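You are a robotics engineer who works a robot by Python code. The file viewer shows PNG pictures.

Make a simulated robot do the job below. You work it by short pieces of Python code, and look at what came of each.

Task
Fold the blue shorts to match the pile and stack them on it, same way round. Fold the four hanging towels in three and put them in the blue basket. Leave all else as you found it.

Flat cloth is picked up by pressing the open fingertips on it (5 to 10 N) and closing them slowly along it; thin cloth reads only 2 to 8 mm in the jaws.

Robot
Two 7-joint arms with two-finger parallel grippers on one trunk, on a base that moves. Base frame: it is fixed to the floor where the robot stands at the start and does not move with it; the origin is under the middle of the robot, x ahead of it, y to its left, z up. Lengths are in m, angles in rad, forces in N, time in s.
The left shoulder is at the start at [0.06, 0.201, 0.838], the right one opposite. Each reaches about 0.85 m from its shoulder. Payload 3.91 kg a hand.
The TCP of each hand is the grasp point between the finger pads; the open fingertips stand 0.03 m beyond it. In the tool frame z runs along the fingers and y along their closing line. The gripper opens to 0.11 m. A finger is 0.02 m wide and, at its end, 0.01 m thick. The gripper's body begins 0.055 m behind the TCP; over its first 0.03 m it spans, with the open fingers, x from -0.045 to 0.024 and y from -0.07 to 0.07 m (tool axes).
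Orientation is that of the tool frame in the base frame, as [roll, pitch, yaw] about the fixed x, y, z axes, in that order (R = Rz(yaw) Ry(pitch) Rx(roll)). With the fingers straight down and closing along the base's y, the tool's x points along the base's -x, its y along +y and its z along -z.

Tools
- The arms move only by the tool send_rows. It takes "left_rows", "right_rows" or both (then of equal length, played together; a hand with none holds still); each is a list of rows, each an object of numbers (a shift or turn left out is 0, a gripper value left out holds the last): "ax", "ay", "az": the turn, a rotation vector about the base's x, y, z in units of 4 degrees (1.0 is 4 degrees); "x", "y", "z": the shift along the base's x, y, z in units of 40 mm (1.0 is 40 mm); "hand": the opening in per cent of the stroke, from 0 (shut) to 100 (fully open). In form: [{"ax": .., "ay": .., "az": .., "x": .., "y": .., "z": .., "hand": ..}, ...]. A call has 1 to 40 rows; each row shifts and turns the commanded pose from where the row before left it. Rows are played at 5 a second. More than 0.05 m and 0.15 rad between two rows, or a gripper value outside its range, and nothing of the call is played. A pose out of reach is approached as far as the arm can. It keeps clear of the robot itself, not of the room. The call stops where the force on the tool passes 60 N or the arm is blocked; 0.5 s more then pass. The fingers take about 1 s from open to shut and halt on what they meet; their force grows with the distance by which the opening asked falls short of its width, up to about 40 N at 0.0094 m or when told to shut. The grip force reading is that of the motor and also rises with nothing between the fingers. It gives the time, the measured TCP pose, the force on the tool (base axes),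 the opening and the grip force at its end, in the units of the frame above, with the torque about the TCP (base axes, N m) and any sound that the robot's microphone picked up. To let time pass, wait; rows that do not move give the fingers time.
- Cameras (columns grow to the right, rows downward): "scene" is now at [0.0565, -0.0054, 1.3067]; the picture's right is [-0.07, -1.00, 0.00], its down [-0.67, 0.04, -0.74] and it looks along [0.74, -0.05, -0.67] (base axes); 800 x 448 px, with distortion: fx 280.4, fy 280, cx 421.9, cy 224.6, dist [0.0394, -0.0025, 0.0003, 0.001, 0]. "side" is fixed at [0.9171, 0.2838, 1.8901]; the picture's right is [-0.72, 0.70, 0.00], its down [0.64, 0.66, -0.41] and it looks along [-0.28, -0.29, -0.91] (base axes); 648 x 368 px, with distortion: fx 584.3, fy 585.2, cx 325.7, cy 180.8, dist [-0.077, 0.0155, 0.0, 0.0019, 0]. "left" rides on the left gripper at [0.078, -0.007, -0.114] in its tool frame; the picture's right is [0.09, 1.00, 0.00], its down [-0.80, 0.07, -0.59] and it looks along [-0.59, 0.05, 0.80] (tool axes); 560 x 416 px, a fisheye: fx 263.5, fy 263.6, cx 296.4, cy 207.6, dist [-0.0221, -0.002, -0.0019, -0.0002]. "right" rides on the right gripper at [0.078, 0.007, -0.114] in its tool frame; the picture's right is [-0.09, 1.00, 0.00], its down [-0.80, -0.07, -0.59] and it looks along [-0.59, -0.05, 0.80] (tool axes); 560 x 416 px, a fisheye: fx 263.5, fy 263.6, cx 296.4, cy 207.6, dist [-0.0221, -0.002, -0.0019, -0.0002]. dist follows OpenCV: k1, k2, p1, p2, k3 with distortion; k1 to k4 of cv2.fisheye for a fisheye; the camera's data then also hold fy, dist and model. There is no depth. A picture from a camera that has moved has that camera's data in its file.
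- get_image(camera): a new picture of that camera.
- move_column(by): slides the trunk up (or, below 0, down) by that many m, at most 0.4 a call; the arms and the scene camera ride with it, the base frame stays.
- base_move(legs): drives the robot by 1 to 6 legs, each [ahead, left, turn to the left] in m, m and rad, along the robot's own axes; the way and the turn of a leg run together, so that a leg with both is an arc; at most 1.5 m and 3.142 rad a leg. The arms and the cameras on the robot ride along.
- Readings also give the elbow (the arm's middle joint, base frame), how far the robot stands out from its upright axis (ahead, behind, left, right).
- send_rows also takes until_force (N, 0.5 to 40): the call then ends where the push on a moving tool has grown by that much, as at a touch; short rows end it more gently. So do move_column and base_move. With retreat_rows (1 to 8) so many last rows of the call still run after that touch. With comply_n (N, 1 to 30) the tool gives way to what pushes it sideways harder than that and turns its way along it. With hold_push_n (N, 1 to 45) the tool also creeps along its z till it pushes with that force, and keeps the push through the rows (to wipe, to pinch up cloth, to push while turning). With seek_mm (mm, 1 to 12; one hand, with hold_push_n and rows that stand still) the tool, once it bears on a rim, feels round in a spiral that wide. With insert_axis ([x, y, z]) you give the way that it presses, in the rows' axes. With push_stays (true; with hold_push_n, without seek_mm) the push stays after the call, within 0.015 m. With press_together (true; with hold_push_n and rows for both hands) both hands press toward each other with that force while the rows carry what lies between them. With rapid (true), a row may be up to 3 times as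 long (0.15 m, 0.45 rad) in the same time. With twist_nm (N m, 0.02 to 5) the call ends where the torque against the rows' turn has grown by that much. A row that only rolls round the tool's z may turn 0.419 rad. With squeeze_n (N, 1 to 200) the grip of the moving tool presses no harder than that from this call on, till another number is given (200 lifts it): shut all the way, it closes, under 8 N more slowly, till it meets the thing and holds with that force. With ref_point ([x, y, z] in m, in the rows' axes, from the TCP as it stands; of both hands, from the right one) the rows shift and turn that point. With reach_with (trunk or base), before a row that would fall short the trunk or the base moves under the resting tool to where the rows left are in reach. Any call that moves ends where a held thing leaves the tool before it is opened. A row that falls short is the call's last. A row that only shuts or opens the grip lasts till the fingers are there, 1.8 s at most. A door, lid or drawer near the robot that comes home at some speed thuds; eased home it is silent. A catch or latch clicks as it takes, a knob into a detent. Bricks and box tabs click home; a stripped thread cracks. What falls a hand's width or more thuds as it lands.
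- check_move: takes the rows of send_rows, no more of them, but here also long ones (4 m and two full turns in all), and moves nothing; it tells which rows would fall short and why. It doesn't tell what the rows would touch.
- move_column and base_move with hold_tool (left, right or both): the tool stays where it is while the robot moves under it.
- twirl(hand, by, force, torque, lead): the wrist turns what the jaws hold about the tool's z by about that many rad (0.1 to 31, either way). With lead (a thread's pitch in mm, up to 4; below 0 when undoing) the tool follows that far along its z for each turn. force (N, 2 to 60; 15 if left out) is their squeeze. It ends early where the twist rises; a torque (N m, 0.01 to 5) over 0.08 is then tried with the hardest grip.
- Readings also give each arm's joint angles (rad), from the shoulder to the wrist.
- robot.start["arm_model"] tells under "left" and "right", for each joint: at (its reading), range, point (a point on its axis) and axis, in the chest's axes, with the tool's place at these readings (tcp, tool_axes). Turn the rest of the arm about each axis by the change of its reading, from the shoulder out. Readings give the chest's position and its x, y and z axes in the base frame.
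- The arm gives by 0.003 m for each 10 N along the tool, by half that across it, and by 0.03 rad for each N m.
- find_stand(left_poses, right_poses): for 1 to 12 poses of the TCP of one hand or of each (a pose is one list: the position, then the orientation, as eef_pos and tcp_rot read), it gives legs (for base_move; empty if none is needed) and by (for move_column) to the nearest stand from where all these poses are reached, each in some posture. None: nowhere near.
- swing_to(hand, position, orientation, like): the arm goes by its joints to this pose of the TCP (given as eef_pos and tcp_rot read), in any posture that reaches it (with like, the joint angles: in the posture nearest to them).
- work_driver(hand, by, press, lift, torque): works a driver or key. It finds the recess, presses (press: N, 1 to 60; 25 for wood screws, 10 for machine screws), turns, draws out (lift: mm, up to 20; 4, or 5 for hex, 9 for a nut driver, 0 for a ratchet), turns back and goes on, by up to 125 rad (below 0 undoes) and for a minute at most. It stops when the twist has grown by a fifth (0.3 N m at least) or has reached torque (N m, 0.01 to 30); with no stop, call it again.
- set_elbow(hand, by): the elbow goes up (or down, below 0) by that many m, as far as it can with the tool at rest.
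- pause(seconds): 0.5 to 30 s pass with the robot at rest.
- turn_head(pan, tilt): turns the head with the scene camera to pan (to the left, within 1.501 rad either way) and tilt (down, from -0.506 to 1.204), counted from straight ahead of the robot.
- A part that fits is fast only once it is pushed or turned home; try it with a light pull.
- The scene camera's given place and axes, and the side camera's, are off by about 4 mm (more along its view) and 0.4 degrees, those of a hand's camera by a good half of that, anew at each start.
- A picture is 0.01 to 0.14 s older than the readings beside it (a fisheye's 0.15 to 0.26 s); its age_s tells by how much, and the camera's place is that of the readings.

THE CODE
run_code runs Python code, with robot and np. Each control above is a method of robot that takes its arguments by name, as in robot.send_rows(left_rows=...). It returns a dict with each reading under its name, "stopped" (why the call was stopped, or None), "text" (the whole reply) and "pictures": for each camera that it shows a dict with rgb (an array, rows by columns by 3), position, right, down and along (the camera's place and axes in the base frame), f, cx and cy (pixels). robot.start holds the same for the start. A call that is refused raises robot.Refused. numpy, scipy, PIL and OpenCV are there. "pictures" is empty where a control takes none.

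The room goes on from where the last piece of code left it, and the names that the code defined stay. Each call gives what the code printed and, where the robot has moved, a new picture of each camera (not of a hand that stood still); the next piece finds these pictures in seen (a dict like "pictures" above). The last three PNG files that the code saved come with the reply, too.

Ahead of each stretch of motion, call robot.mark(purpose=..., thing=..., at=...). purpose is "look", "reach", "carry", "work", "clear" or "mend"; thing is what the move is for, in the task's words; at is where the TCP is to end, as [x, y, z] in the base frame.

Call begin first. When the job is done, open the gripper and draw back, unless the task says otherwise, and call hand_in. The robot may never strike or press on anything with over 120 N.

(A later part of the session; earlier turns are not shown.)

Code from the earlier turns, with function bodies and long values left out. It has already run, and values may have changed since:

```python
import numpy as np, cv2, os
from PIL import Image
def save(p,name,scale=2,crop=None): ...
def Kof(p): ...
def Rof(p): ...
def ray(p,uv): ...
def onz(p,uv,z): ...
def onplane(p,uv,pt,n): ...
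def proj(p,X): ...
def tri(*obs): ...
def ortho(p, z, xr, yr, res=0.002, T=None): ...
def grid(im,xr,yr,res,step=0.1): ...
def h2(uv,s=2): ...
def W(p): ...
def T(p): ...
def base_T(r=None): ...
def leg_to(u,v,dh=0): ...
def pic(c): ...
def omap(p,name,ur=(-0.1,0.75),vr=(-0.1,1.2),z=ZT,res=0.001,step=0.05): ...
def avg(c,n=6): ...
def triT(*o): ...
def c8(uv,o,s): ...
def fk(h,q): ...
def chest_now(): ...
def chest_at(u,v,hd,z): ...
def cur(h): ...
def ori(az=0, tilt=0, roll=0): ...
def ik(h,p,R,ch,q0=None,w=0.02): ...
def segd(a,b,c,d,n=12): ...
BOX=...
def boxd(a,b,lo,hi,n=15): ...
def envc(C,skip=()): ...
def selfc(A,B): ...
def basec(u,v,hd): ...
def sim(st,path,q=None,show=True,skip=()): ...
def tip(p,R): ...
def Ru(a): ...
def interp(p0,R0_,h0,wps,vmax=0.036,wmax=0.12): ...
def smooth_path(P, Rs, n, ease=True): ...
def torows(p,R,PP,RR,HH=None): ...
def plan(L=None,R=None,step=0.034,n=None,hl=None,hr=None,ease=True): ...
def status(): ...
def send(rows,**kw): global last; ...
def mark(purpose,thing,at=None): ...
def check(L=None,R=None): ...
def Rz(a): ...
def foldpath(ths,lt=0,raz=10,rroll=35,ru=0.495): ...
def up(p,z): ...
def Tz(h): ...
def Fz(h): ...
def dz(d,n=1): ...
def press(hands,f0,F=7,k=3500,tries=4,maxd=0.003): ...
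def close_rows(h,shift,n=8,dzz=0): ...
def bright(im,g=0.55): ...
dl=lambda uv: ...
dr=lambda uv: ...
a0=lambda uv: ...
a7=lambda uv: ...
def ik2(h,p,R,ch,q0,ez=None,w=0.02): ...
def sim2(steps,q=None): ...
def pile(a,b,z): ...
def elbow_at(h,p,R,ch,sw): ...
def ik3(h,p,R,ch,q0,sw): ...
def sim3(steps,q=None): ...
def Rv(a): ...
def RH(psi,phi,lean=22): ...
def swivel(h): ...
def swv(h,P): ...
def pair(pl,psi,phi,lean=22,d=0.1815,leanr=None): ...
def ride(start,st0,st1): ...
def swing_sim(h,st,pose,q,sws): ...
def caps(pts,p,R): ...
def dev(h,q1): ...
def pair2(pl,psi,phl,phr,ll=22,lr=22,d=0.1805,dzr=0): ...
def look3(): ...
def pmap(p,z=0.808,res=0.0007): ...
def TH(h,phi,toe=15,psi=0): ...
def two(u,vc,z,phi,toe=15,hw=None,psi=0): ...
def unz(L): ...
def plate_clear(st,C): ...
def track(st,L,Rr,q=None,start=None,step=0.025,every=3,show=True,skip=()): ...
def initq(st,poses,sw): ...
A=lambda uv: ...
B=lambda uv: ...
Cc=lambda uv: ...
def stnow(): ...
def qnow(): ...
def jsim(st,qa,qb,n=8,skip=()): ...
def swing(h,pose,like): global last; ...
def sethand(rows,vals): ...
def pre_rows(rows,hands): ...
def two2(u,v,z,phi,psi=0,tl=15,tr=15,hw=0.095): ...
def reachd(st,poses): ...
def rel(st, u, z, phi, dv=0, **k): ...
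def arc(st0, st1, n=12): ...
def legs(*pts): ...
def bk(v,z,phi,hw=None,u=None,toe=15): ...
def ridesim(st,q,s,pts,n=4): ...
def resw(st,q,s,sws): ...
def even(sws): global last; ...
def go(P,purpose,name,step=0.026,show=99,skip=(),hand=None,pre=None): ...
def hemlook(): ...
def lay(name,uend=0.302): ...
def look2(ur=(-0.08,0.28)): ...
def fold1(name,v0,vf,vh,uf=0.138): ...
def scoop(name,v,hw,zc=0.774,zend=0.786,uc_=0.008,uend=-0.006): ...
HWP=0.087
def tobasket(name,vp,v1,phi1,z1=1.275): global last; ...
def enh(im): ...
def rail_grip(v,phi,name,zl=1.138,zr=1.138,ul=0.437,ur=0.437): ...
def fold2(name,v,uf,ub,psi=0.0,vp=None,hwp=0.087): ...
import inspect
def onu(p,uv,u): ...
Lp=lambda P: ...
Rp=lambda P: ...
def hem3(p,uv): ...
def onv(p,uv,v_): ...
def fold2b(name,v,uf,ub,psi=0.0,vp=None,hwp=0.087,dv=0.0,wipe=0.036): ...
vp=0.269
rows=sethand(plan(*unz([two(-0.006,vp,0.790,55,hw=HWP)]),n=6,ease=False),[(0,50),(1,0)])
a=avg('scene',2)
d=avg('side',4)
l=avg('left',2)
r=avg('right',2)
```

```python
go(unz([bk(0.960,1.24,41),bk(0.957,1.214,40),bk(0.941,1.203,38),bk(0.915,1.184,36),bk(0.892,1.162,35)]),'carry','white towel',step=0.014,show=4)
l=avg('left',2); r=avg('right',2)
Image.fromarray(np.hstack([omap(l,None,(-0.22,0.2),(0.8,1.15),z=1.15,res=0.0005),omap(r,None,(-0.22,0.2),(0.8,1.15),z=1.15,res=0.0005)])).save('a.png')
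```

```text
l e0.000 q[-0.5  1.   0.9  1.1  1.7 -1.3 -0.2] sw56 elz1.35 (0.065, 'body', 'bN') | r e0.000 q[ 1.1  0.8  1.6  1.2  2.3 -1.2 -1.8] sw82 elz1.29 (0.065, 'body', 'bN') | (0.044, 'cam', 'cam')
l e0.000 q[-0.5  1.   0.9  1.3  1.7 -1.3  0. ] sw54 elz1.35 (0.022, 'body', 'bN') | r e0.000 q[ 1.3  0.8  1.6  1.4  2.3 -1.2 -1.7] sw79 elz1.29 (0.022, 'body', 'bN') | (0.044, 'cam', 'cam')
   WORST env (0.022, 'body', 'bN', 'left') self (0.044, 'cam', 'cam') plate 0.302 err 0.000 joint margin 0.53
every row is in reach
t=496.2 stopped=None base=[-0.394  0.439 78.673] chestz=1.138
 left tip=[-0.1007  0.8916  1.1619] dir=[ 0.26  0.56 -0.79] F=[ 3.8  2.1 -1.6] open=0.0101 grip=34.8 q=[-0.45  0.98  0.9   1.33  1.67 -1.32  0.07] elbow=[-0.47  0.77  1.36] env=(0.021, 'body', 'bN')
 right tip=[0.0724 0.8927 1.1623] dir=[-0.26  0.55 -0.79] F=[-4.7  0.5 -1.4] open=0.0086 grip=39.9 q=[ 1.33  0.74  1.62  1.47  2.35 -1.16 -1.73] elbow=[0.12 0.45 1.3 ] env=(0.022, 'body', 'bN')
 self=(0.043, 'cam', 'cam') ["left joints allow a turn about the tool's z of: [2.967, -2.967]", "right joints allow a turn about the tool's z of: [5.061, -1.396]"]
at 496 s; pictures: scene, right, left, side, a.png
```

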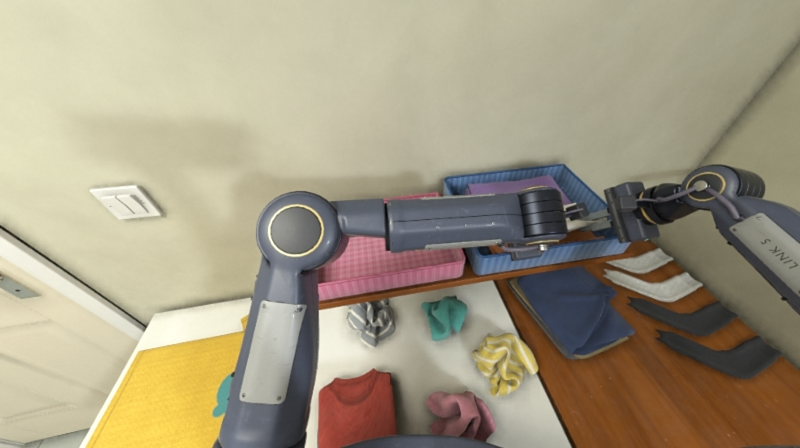

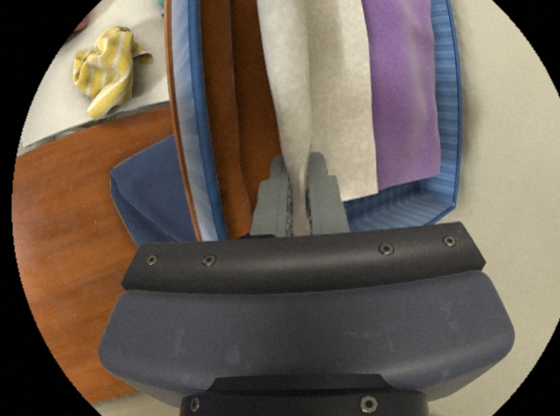

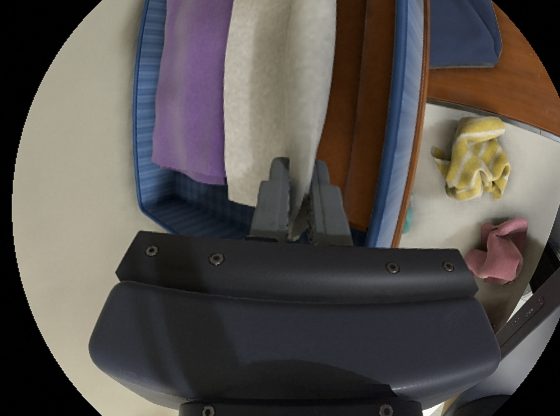

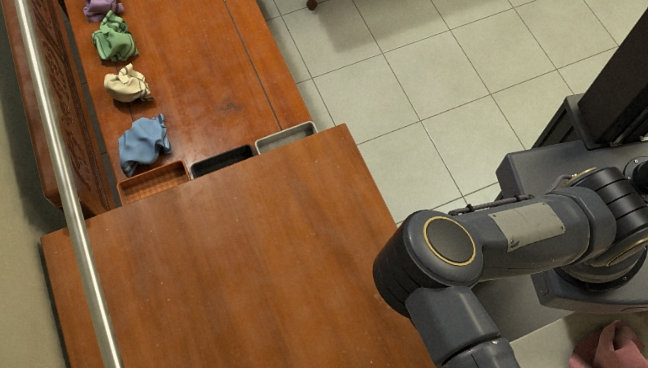

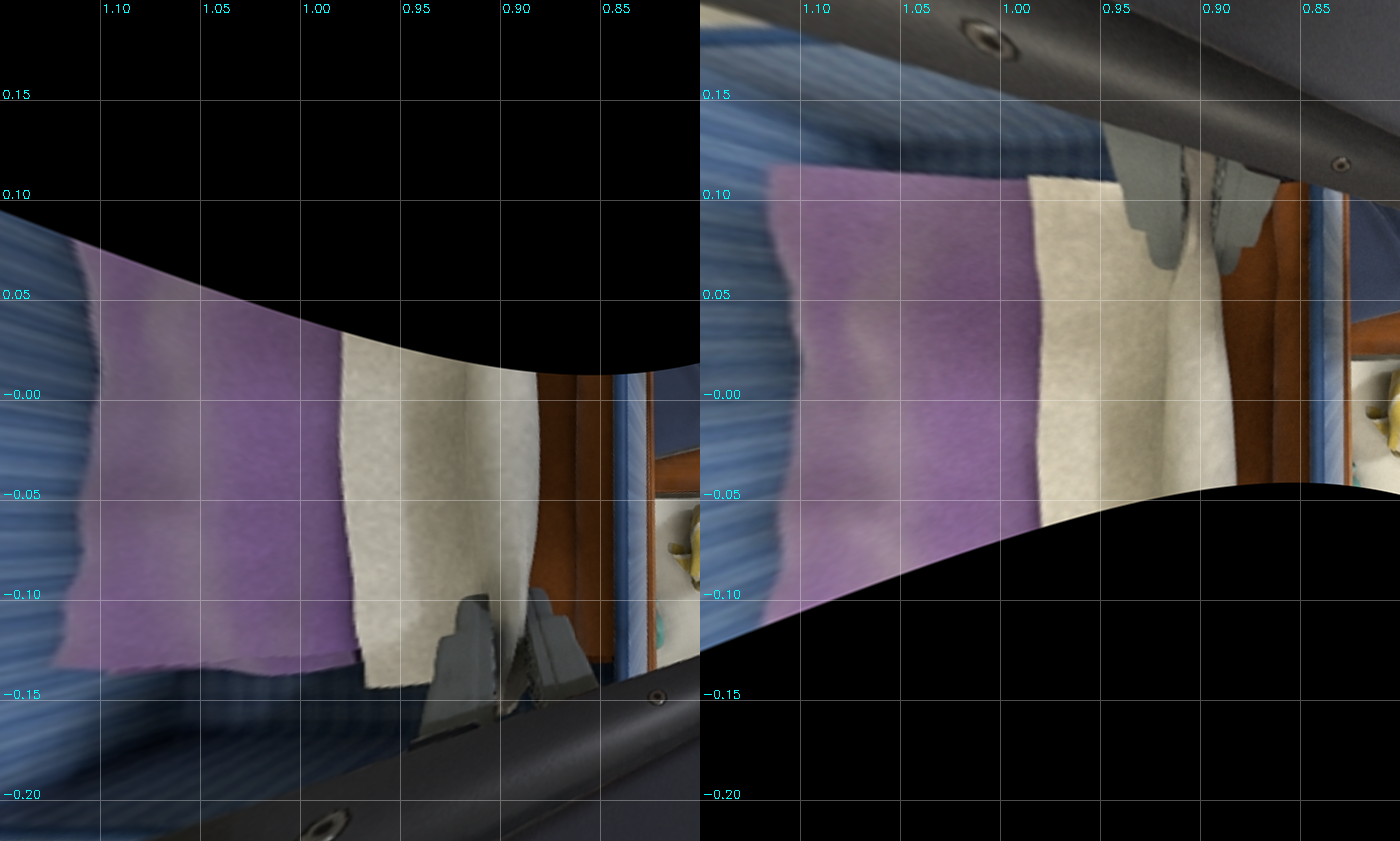

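```python
go(unz([bk(0.862,1.206,35),bk(0.82,1.26,38),two2(-0.10,0.73,1.31,50,86,hw=0.11)]),'clear','white towel',step=0.022,show=4,hand=[(0,21),(0.4,21),(0.85,70),(1,70)],pre=[21,21])
l=avg('left',3); r=avg('right',3)
Image.fromarray(np.hstack([omap(l,None,(-0.22,0.2),(0.8,1.15),z=1.155,res=0.0005),omap(r,None,(-0.22,0.2),(0.8,1.15),z=1.155,res=0.0005)])).save('a.png')
a=avg('scene',3); save(a,'b.png',4,crop=(420,140,660,300))
```

```text
l e0.000 q[-0.6  0.9  1.   1.2  1.7 -1.5  0. ] sw53 elz1.38 (0.062, 'fing', 'bN') | r e0.000 q[ 1.5  0.7  1.8  1.4  2.5 -1.3 -1.8] sw80 elz1.32 (0.056, 'fing', 'bN') | (0.044, 'cam', 'cam')
l e0.000 q[-0.7  0.8  1.   1.3  1.7 -1.6  0.1] sw48 elz1.41 (0.077, 'sh', 'whitecloths') | r e0.000 q[ 1.8  0.7  2.2  1.5  2.5 -1.3 -1.7] sw87 elz1.31 (0.1, 'sh', 'whitecloths') | (0.055, 'cam', 'cam')
l e0.000 q[-0.5  0.5  1.1  1.7  1.8 -1.6  0.2] sw36 elz1.45 (0.077, 'sh', 'whitecloths') | r e0.002 q[ 2.2  0.7  2.5  1.8  2.6 -1.2 -1.7] sw92 elz1.31 (0.1, 'sh', 'whitecloths') | (0.09, 'cam', 'cam')
   WORST env (0.029, 'fing', 'bN', 'left') self (0.043, 'cam', 'cam') plate 0.307 err 0.002 joint margin 0.02
right hand would fall short: row 3 (row 3: joint 1, 3 at its end (1 is at the shoulder); short by 0.007 m and 0.0 rad; another posture of the arm reaches the last pose; with reach_with the robot looks for a place from which the rows are in reach)
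Traceback (most recent call last):
  File "code162", line 1, in <module>
    go(unz([bk(0.862,1.206,35),bk(0.82,1.26,38),two2(-0.10,0.73,1.31,50,86,hw=0.11)]),'clear','white towel',step=0.022,show=4,hand=[(0,21),(0.4,21),(0.85,70),(1,70)],pre=[21,21])
    ~~^^^^^^^^^^^^^^^^^^^^^^^^^^^^^^^^^^^^^^^^^^^^^^^^^^^^^^^^^^^^^^^^^^^^^^^^^^^^^^^^^^^^^^^^^^^^^^^^^^^^^^^^^^^^^^^^^^^^^^^^^^^^^^^^^^^^^^^^^^^^^^^^^^^^^^^^^^^^^^^^^^^^^^^^^^^^
  File "code115", line 4, in go
    if not ('every row is in reach' in r['text']): raise SystemExit('short')
                                                   ^^^^^^^^^^^^^^^^^^^^^^^^^
SystemExit: short
at 496 s; pictures: scene, side
```

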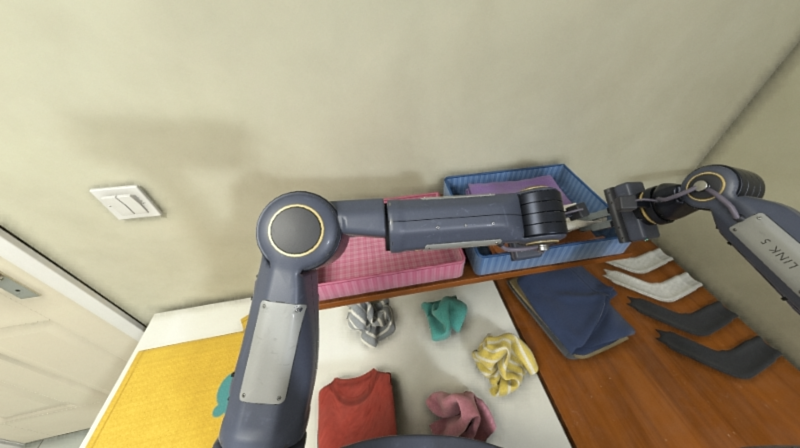

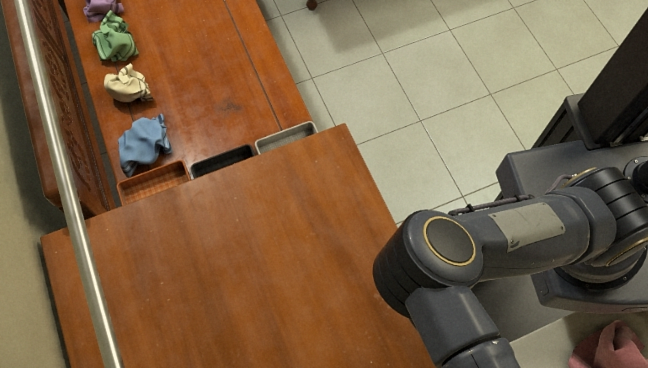

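```python
go(unz([bk(0.862,1.206,35),bk(0.832,1.255,39),two2(-0.03,0.815,1.315,50,88,hw=0.105)]),'clear','white towel',step=0.02,show=4,hand=[(0,21),(0.5,21),(0.95,70),(1,70)],pre=[21,21])
l=avg('left',3); r=avg('right',3)
Image.fromarray(np.hstack([omap(l,None,(-0.22,0.2),(0.8,1.15),z=1.155,res=0.0005),omap(r,None,(-0.22,0.2),(0.8,1.15),z=1.155,res=0.0005)])).save('a.png')
a=avg('scene',3); save(a,'b.png',4,crop=(420,140,660,300))
```

```text
l e0.000 q[-0.5  1.   0.9  1.3  1.7 -1.4  0. ] sw54 elz1.36 (0.028, 'fing', 'bN') | r e0.000 q[ 1.4  0.7  1.7  1.4  2.4 -1.2 -1.8] sw78 elz1.30 (0.029, 'fing', 'bN') | (0.043, 'cam', 'cam')
l e0.000 q[-0.6  0.9  0.9  1.2  1.7 -1.5  0. ] sw52 elz1.39 (0.069, 'fing', 'bN') | r e0.000 q[ 1.5  0.7  1.9  1.4  2.5 -1.3 -1.8] sw81 elz1.32 (0.065, 'fing', 'bN') | (0.044, 'cam', 'cam')
l e0.000 q[-0.6  0.7  1.   1.3  1.7 -1.5  0. ] sw46 elz1.42 (0.077, 'sh', 'whitecloths') | r e0.000 q[ 1.7  0.7  2.2  1.5  2.5 -1.2 -1.8] sw90 elz1.31 (0.1, 'sh', 'whitecloths') | (0.08, 'cam', 'cam')
   WORST env (0.028, 'fing', 'bN', 'left') self (0.043, 'cam', 'cam') plate 0.305 err 0.000 joint margin 0.38
every row is in reach
t=505.6 stopped=None base=[-0.394  0.439 78.673] chestz=1.138
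 left tip=[-0.1373  0.8197  1.3149] dir=[ 0.28  0.72 -0.63] F=[-0.2  2.4 -1.6] open=0.0767 grip=0.1 q=[-0.61  0.71  0.96  1.37  1.69 -1.52  0.  ] elbow=[-0.51  0.71  1.42] env=(0.076, 'sh', 'whitecloths')
 right tip=[0.0735 0.8105 1.3146] dir=[-0.23  0.75 -0.63] F=[-0.9  0.4 -1.2] open=0.0770 grip=0.1 q=[ 1.76  0.68  2.18  1.49  2.48 -1.24 -1.74] elbow=[0.09 0.36 1.31] env=(0.099, 'sh', 'whitecloths')
 self=(0.08, 'cam', 'cam') ["left joints allow a turn about the tool's z of: [2.967, -2.967]", "right joints allow a turn about the tool's z of: [4.887, -1.571]"]
at 506 s; pictures: scene, right, left, side, a.png, b.png
```

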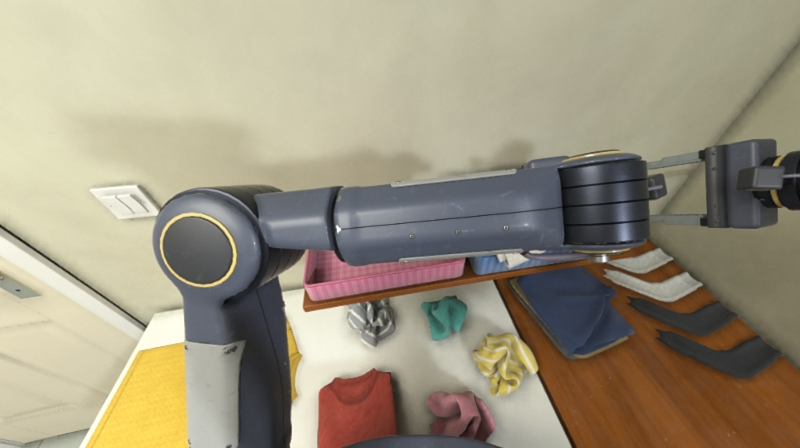

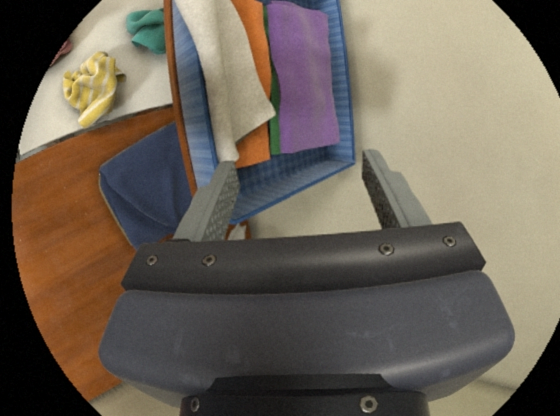

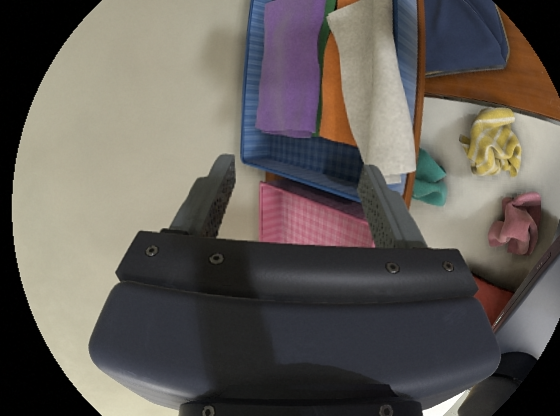

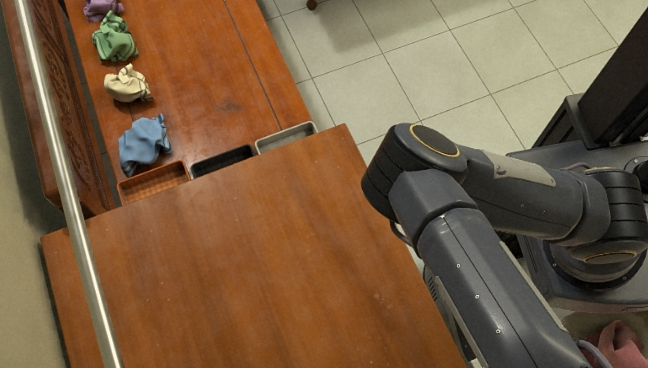

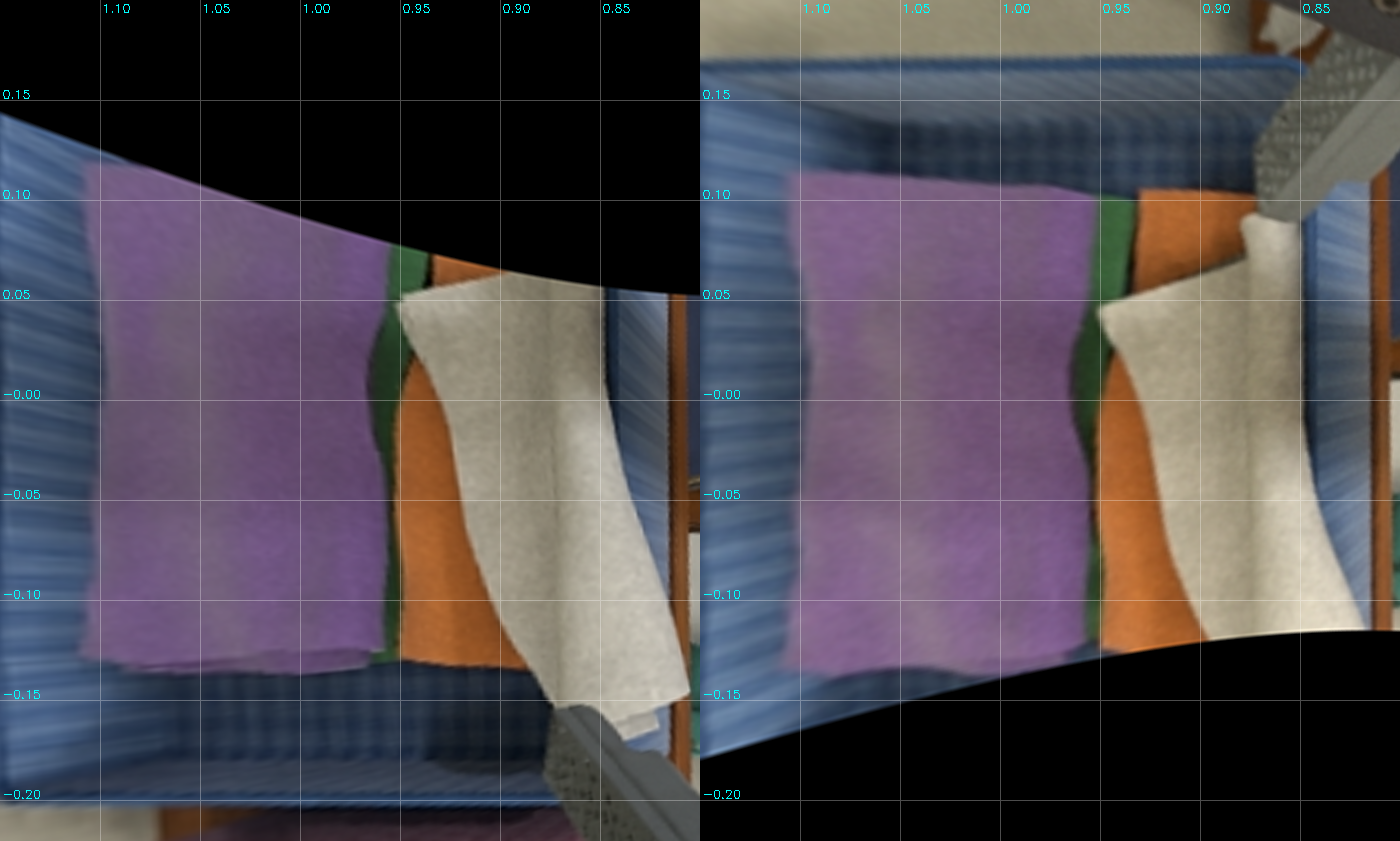

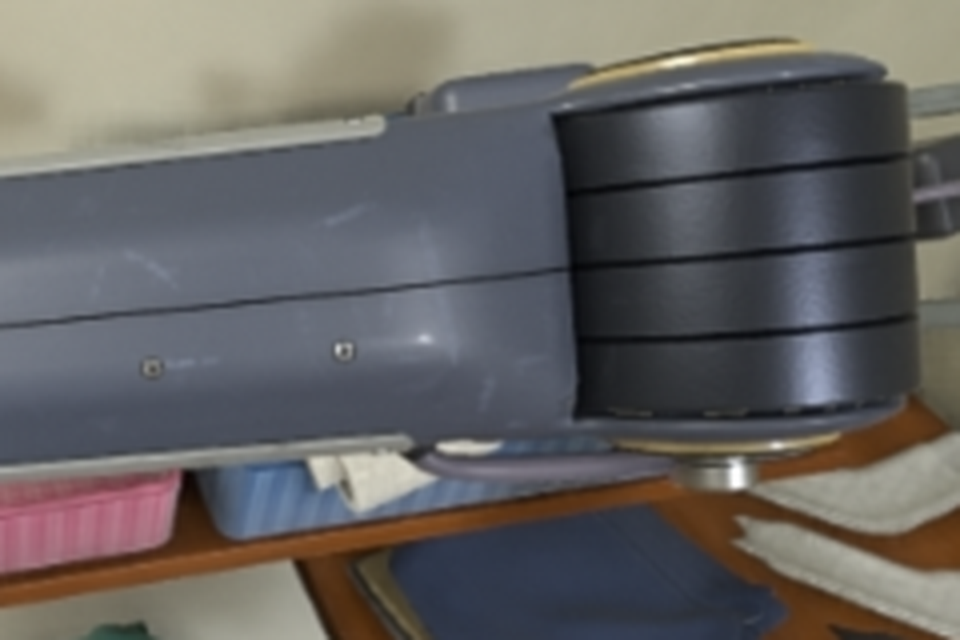

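```python
l=avg('left',8); r=avg('right',8); a=avg('scene',8)
l0,r0,a0=l,r,a
save(enh(l['rgb'][0:200,300:440]),'a.png',6)
save(enh(r['rgb'][0:200,160:300]),'b.png',6)
save(enh(a['rgb'][240:285,465:575]),'c.png',12)
for p in (l,r,a): print(T(np.array(p['position'])))
```

```text
[-0.1039  0.7025  1.4237]
[0.0307 0.6953 1.4221]
[-0.3757  0.4919  1.6053]
at 506 s; pictures: a.png, b.png, c.png
```

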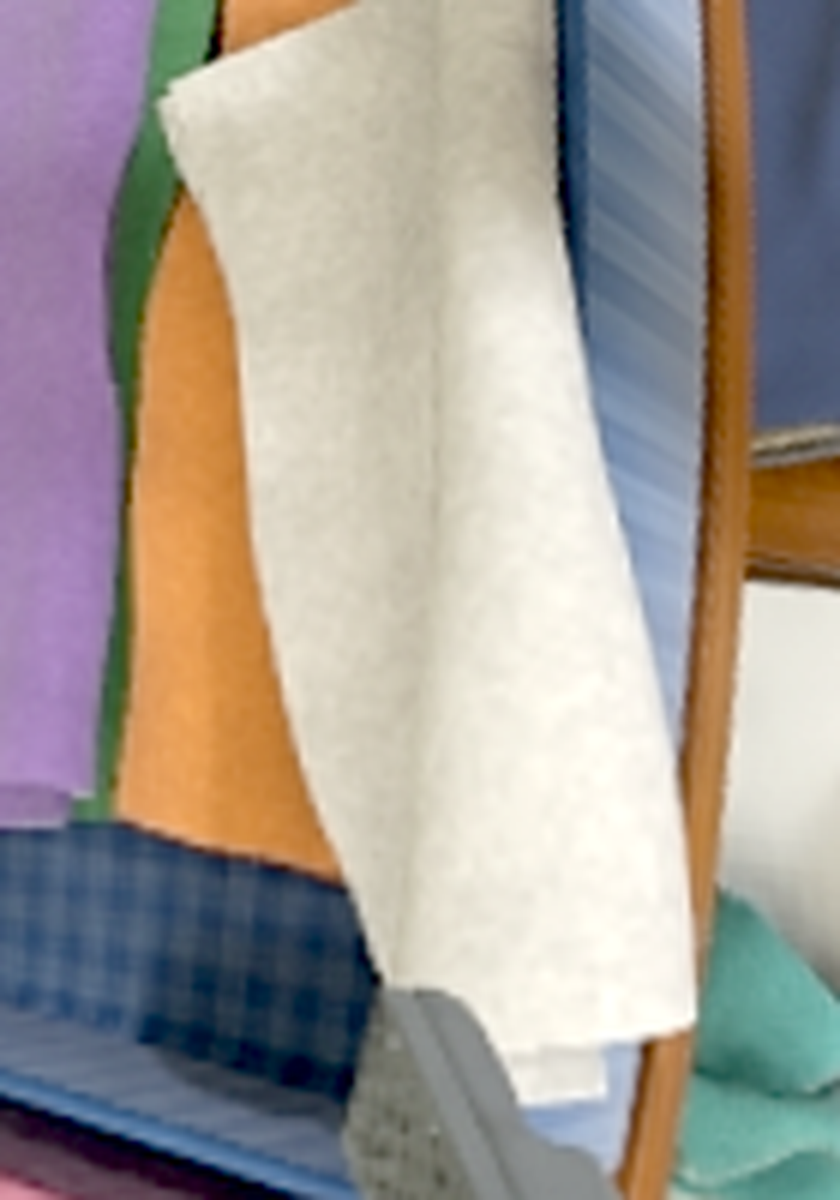

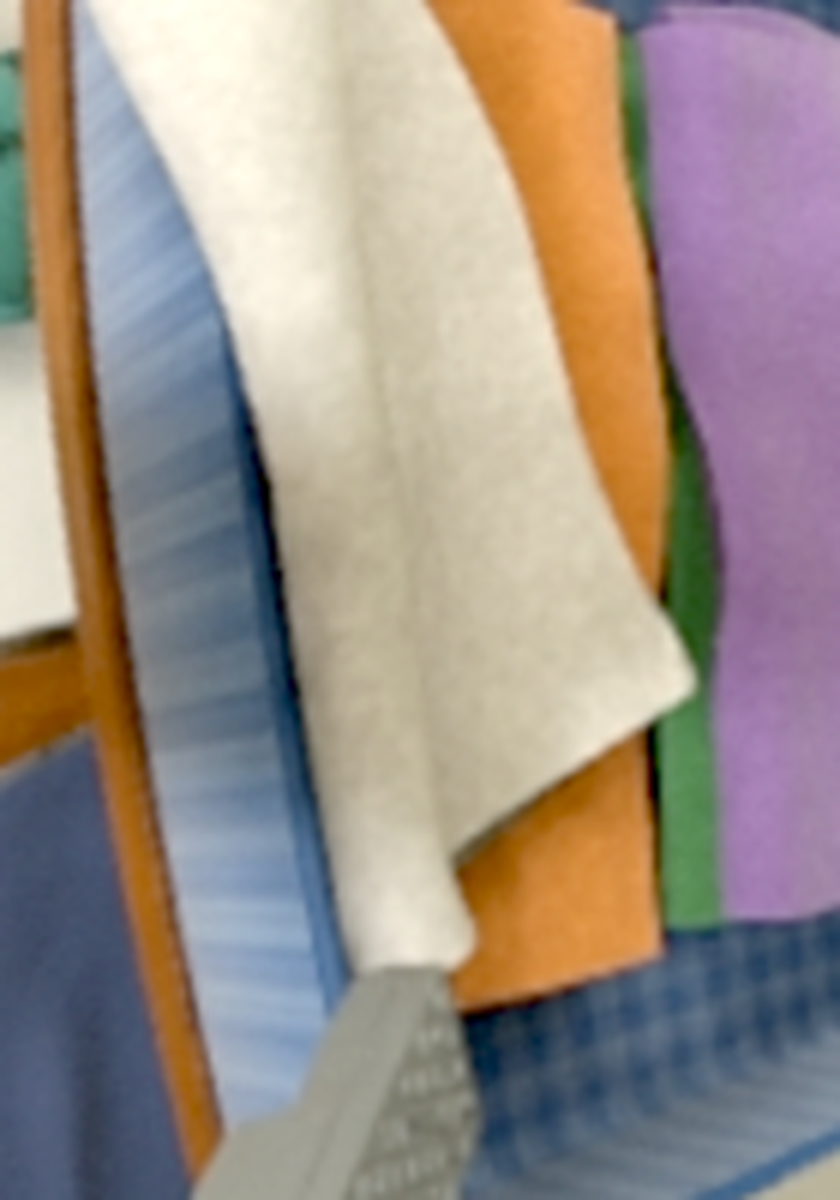

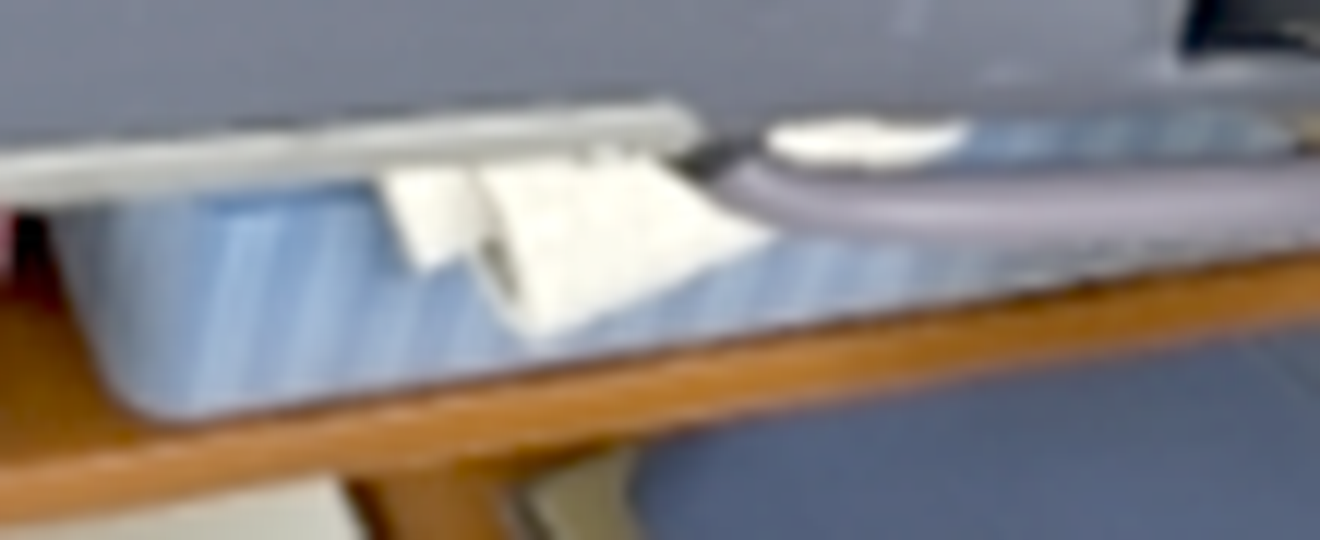

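```python
import cv2
from scipy import ndimage as ndi
l=avg('left',24); r=avg('right',24); l0,r0=l,r
ur=(-0.2,0.14); vr=(0.77,1.13); res=0.001
zs=np.arange(1.10,1.235,0.002); C=[]
def hp(im):
    g=im.astype(np.float32).mean(2); g=np.log(g+8); return ndi.gaussian_filter(g,0.6)-ndi.gaussian_filter(g,3.0), im.sum(2)>30
for z in zs:
    A,ma=hp(ortho(l,z,ur,vr,res,W)); B,mb=hp(ortho(r,z,ur,vr,res,W))
    f=lambda x:ndi.gaussian_filter(x,4.0)
    n=f(A*B)/np.sqrt(f(A*A)*f(B*B)+1e-10); n[~ndi.binary_erosion(ma&mb,iterations=6)]=-1
    C.append(n)
C=ndi.gaussian_filter1d(np.array(C),0.7,axis=0); Z=zs[C.argmax(0)]; Q=C.max(0)
col=cv2.applyColorMap(np.clip((Z-1.11)/0.11*255,0,255).astype(np.uint8),cv2.COLORMAP_TURBO)[...,::-1].copy(); col[Q<0.3]=0
im=np.hstack([grid(cv2.resize(col,None,fx=2,fy=2,interpolation=cv2.INTER_NEAREST),ur,vr,0.0005,0.05),omap(l,None,ur,vr,z=1.18,res=0.0005)])
Image.fromarray(im).save('a.png')
for u_ in (0.06,0.04,0.02,0,-0.02,-0.04,-0.06,-0.08,-0.1):
    i=int((ur[1]-u_)/res); print('%.2f'%u_,' '.join('%4d'%(round((Z[i,int((vr[1]-v_)/res)]-1)*1000) if Q[i,int((vr[1]-v_)/res)]>0.3 else 0) for v_ in np.arange(0.96,0.795,-0.01)))
print('    ',' '.join('%4d'%round(v_*1000) for v_ in np.arange(0.96,0.795,-0.01)))
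```

```text
0.06  156  160  160  168  160    0  122  126  120    0  112  100  102  112  110  102    0
0.04  160  158  158  164  162  156  154  154  156  134  150  158  104  110  126  148    0
0.02  162  166  154  154  160  158  156  154  156  164  152  166  172  112  128  148    0
0.00  154  156  160  158  158  158  154  154  158  234  184  172  184  186  190  204    0
-0.02  142  148  158  160  162  162  158  156  160  166  178  100  112  192  190  198    0
-0.04  142  146  156  156  162  160  158  156  174  124  184  194  110  122  194  198    0
-0.06  140  146  156  152  160  160  162  156  120  134  156  194  106  122  190  190  126
-0.08  140  144  178  188  200  162  162  158  154  158  174  186  102  122  138  188    0
-0.10  142  146  158  170  182  160  160  158  156  156    0  100  108  124  140  158    0
      960  950  940  930  920  910  900  890  880  870  860  850  840  830  820  810  800
at 506 s; pictures: a.png
```

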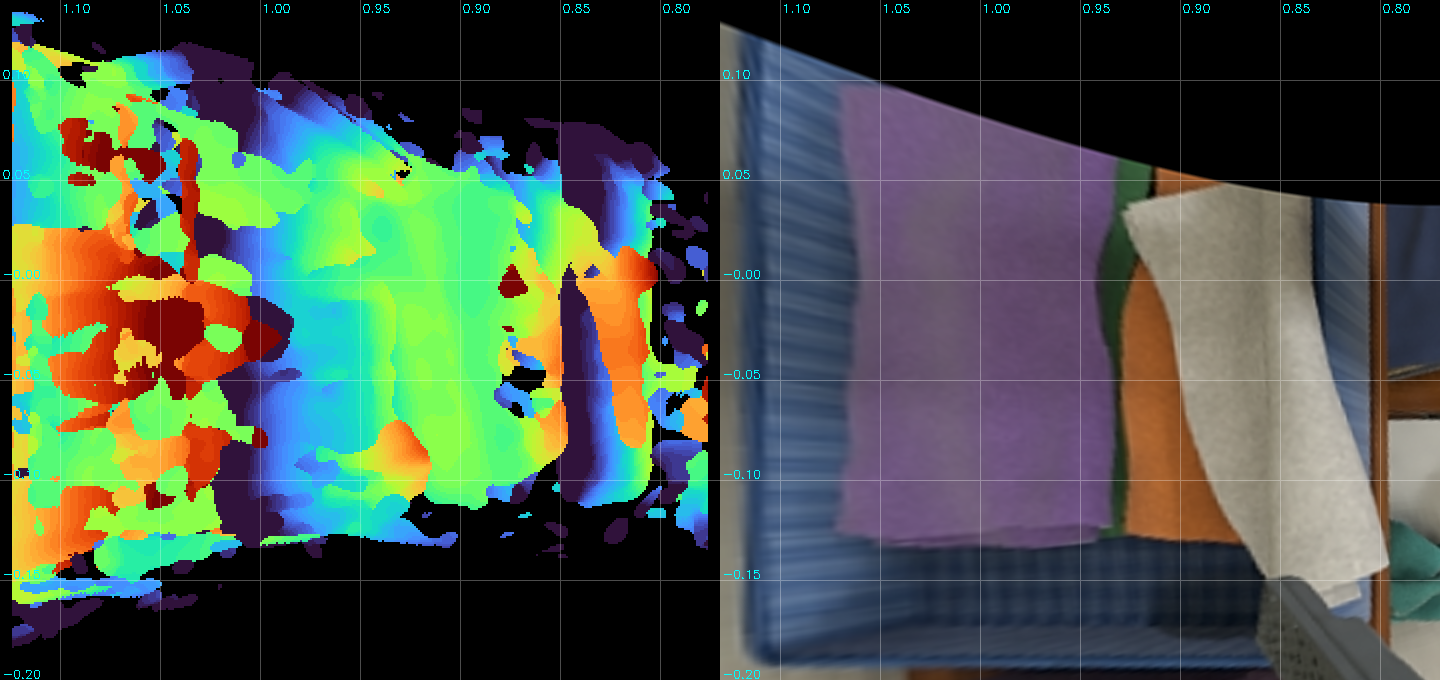

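```python
print('corner',triT((l,[300+693/6-.4,1025/6-.4]),(a0,[465+540/12-.45,240+338/12-.45])))
print('inner flap',triT((l,[300+604/6-.4,1097/6-.4]),(a0,[465+425/12-.45,240+272/12-.45])))
print('far right',triT((l,[300+162/6-.4,100/6-.4]),(r,[160+695/6-.4,688/6-.4])))
# near outline
Ln=np.array([(693,1025),(690,880),(678,760),(650,640),(620,520),(595,400),(578,290),(560,190),(556,100),(553,10)])/6+[300,0]-.4
Rn=np.array([(85,5),(130,90),(175,180),(215,280),(250,390),(275,490),(290,600),(305,720),(325,850),(352,970),(470,950),(455,862)])/6+[160,0]-.4
for z in (1.165,1.175,1.185,1.195):
    print(z,'L',np.round(T(onz(l,Ln,z))[:,:2],3).tolist()); print('      R',np.round(T(onz(r,Rn,z))[:,:2],3).tolist())
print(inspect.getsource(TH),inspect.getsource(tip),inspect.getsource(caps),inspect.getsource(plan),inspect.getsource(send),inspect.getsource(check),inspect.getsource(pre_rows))
```

```text
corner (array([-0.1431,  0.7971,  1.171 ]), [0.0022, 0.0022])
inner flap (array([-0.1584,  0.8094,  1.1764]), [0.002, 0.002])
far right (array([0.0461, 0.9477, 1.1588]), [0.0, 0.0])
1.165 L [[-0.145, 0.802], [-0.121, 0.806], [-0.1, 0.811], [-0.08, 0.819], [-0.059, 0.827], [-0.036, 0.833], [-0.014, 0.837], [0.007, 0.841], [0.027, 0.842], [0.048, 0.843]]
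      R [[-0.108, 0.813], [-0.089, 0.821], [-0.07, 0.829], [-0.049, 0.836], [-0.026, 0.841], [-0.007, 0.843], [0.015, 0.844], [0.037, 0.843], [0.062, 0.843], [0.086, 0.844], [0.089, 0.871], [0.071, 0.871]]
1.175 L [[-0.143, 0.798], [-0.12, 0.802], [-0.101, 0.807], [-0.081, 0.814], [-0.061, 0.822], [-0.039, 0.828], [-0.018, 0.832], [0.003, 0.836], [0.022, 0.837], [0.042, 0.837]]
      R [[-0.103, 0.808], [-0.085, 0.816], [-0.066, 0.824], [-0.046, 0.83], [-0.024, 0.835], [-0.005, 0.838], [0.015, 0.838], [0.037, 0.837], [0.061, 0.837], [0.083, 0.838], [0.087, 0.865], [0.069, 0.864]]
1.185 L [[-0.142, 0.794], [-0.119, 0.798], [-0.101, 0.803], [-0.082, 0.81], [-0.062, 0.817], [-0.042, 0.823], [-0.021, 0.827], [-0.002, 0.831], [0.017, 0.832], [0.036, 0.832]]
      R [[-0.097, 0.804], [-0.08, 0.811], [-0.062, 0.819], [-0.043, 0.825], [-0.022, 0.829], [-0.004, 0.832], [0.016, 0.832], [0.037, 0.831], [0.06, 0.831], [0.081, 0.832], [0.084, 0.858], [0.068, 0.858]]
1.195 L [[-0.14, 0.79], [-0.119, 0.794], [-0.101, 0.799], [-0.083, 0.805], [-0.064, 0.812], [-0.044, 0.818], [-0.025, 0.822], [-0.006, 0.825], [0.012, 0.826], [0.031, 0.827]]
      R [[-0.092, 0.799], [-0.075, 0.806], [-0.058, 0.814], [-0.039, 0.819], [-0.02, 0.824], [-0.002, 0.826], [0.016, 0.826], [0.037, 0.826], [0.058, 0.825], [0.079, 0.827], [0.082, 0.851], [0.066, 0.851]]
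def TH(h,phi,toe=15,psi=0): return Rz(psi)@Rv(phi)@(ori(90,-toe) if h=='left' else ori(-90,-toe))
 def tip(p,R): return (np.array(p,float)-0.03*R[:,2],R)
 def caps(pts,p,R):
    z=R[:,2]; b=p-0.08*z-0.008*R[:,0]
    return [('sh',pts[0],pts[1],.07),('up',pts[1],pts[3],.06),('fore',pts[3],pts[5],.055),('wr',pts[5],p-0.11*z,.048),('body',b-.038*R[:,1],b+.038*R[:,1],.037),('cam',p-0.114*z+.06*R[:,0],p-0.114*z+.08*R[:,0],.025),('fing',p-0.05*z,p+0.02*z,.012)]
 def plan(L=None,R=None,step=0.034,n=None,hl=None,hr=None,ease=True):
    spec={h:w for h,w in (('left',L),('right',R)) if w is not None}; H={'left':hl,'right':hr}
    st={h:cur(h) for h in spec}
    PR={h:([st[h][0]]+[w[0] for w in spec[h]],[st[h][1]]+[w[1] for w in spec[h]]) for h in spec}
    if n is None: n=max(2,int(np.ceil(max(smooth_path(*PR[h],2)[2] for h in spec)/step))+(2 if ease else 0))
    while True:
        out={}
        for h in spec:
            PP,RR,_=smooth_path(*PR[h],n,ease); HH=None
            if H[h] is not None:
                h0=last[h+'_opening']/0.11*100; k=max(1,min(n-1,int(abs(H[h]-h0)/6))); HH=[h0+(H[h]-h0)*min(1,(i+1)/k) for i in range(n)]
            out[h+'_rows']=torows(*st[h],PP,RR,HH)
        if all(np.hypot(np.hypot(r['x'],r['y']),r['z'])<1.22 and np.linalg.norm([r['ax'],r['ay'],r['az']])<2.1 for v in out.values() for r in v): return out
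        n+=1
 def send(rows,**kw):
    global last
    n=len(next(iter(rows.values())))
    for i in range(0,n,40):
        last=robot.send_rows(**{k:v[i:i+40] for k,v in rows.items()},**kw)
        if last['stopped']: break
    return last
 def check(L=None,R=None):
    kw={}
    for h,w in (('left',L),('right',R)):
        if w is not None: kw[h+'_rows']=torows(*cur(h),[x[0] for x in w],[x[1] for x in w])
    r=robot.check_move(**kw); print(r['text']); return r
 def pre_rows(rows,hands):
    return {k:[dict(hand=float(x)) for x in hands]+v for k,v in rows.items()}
at 506 s; pictures: none, as the robot has not moved
```

```python
BOX['bN']=([-0.19,0.831,1.11],[0.17,0.839,1.172])
def LH(u,v,z,phi,toe=15,psi=90): return tip([u,v,z],TH('left',phi,toe,psi))
def RH(u,v,z,phi,toe=15,psi=90): return tip([u,v,z],TH('right',phi,toe,psi))
for phi,toe,psi in ((72,15,103),(65,20,100),(70,30,103)):
    print(phi,toe,psi)
    Pl=[LH(-0.13,0.785,1.26,(50+phi)/2,toe,96),LH(-0.124,0.785,1.192,phi,toe,psi),LH(-0.122,0.826,1.181,phi,toe,psi),LH(-0.115,0.85,1.25,40,toe,90)]
    track(stnow(),Pl,None,every=3); check(Pl,None); print(np.round(Pl[2][1],2))
```

```text
72 15 103
l e0.000 q[-0.7  0.7  0.9  1.4  1.6 -1.6  0.1] sw43 elz1.42 (0.076, 'sh', 'whitecloths') | (0.074, 'cam', 'cam')
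l e0.000 q[-0.8  0.9  0.8  1.5  1.5 -1.7  0.4] sw38 elz1.41 (0.076, 'sh', 'whitecloths') | (0.1, 'cam', 'cam')
l e0.000 q[-0.9  1.   0.6  1.6  1.3 -1.8  0.6] sw36 elz1.38 (0.037, 'fing', 'bN') | (0.043, 'fore', 'up')
l e0.000 q[-0.8  1.   0.7  1.5  1.4 -1.6  0.5] sw39 elz1.38 (0.001, 'fing', 'bN') | (0.099, 'fore', 'sh')
l e0.000 q[-0.6  0.9  0.8  1.5  1.5 -1.5  0.3] sw44 elz1.39 (0.022, 'fing', 'bN') | (0.107, 'cam', 'cam')
l e0.000 q[-0.6  0.9  0.9  1.3  1.7 -1.5  0. ] sw52 elz1.39 (0.074, 'fing', 'bN') | (0.076, 'cam', 'cam')
   WORST env (0.001, 'fing', 'bN', 'left') self (0.043, 'fore', 'up') plate 0.198 err 0.000 joint margin 0.25
every row is in reach
[[ 1.    0.07  0.05]
 [-0.02 -0.3   0.95]
 [ 0.08 -0.95 -0.3 ]]
65 20 100
l e0.000 q[-0.7  0.8  0.9  1.6  1.5 -1.5  0.3] sw40 elz1.42 (0.076, 'sh', 'whitecloths') | (0.09, 'cam', 'cam')
l e0.000 q[-0.8  0.9  0.7  1.7  1.4 -1.6  0.6] sw38 elz1.40 (0.051, 'fing', 'bN') | (0.074, 'fore', 'sh')
l e0.000 q[-0.7  0.9  0.7  1.6  1.3 -1.5  0.5] sw39 elz1.39 (0.004, 'fing', 'bN') | (0.095, 'fore', 'sh')
l e0.000 q[-0.6  0.9  0.8  1.6  1.5 -1.4  0.3] sw44 elz1.39 (0.019, 'fing', 'bN') | (0.115, 'cam', 'cam')
l e0.000 q[-0.5  0.8  1.   1.4  1.7 -1.4  0. ] sw52 elz1.39 (0.073, 'fing', 'bN') | (0.087, 'cam', 'cam')
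   WORST env (0.003, 'fing', 'bN', 'left') self (0.064, 'fore', 'sh') plate 0.202 err 0.000 joint margin 0.40
every row is in reach
[[ 0.98  0.07  0.19]
 [-0.14 -0.42  0.9 ]
 [ 0.14 -0.91 -0.4 ]]
70 30 103
l e0.000 q[-0.6  0.7  0.9  1.5  1.6 -1.5  0.1] sw43 elz1.42 (0.076, 'sh', 'whitecloths') | (0.087, 'cam', 'cam')
l e0.000 q[-0.6  0.7  0.9  1.8  1.4 -1.4  0.5] sw38 elz1.42 (0.076, 'sh', 'whitecloths') | (0.121, 'fore', 'sh')
l e0.000 q[-0.8  0.9  0.7  1.8  1.2 -1.6  0.7] sw37 elz1.40 (0.041, 'fing', 'bN') | (0.045, 'fore', 'sh')
l e0.000 q[-0.6  0.9  0.7  1.8  1.2 -1.4  0.6] sw40 elz1.39 (0.001, 'fing', 'bN') | (0.1, 'fore', 'sh')
l e0.000 q[-0.5  0.8  0.9  1.7  1.4 -1.2  0.4] sw45 elz1.40 (0.022, 'fing', 'bN') | (0.131, 'cam', 'cam')
l e0.000 q[-0.4  0.8  1.   1.5  1.7 -1.2  0.1] sw53 elz1.39 (0.073, 'fing', 'bN') | (0.111, 'cam', 'cam')
   WORST env (0.001, 'fing', 'bN', 'left') self (0.045, 'fore', 'sh') plate 0.189 err 0.000 joint margin 0.44
every row is in reach
[[ 0.95  0.08  0.3 ]
 [-0.26 -0.33  0.91]
 [ 0.17 -0.94 -0.3 ]]
at 506 s; pictures: scene, side
```

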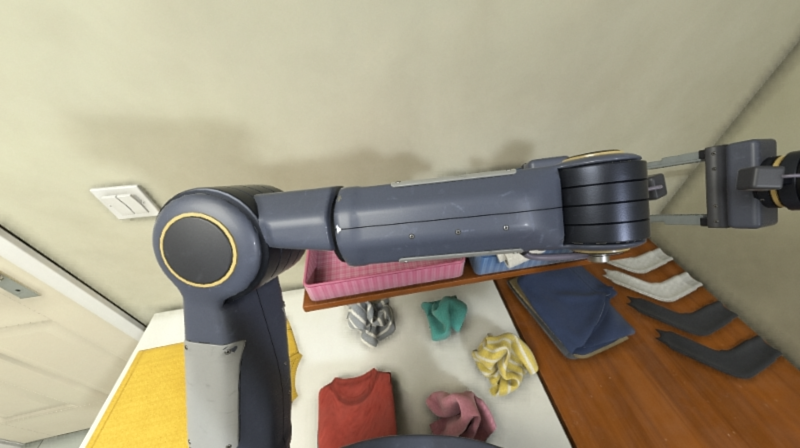

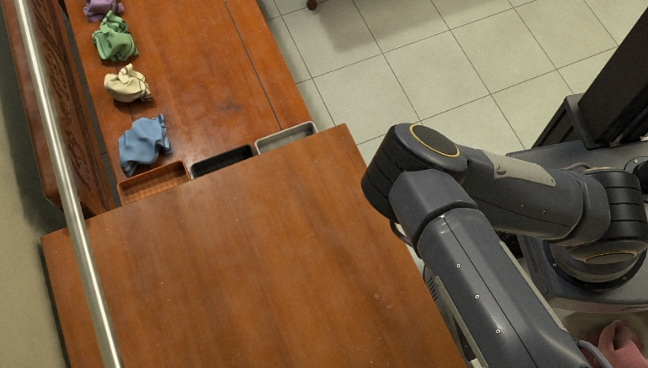

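```python
Pl=[LH(-0.13,0.785,1.26,55,15,95),LH(-0.122,0.793,1.186,62,15,100)]
track(stnow(),Pl,None,every=3); assert 'every row' in check(Pl,None)['text']
mark('mend','white towel',LH(-0.122,0.827,1.183,62,15,100)[0])
send(plan(Pl,None,step=0.024,hl=48)); status()
l=avg('left',4); save(l,'a.png',2.4)
```

```text
l e0.000 q[-0.7  0.7  0.9  1.4  1.6 -1.5  0.1] sw43 elz1.42 (0.076, 'sh', 'whitecloths') | (0.074, 'cam', 'cam')
l e0.000 q[-0.8  0.8  0.8  1.5  1.5 -1.6  0.3] sw40 elz1.41 (0.076, 'sh', 'whitecloths') | (0.086, 'cam', 'cam')
l e0.000 q[-0.8  1.   0.7  1.6  1.4 -1.7  0.5] sw39 elz1.39 (0.038, 'fing', 'bN') | (0.076, 'fore', 'up')
   WORST env (0.038, 'fing', 'bN', 'left') self (0.074, 'cam', 'cam') plate 0.211 err 0.000 joint margin 0.35
every row is in reach
t=507.9 stopped=None base=[-0.394  0.439 78.673] chestz=1.138
 left tip=[-0.1224  0.7927  1.1862] dir=[ 0.11  0.88 -0.46] F=[ 0.6  3.2 -1.8] open=0.0526 grip=0.1 q=[-0.8   0.94  0.73  1.59  1.44 -1.66  0.55] elbow=[-0.42  0.7   1.39] env=(0.039, 'fing', 'bN')
 right tip=[0.0738 0.8111 1.3146] dir=[-0.23  0.75 -0.63] F=[-0.9  0.4 -1.5] open=0.0770 grip=0.1 q=[ 1.75  0.68  2.18  1.49  2.48 -1.23 -1.74] elbow=[0.09 0.36 1.31] env=(0.099, 'sh', 'whitecloths')
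 self=(0.077, 'fore', 'up') ["left joints allow a turn about the tool's z of: [3.491, -2.443]"]
at 508 s; pictures: scene, left, side, a.png
```

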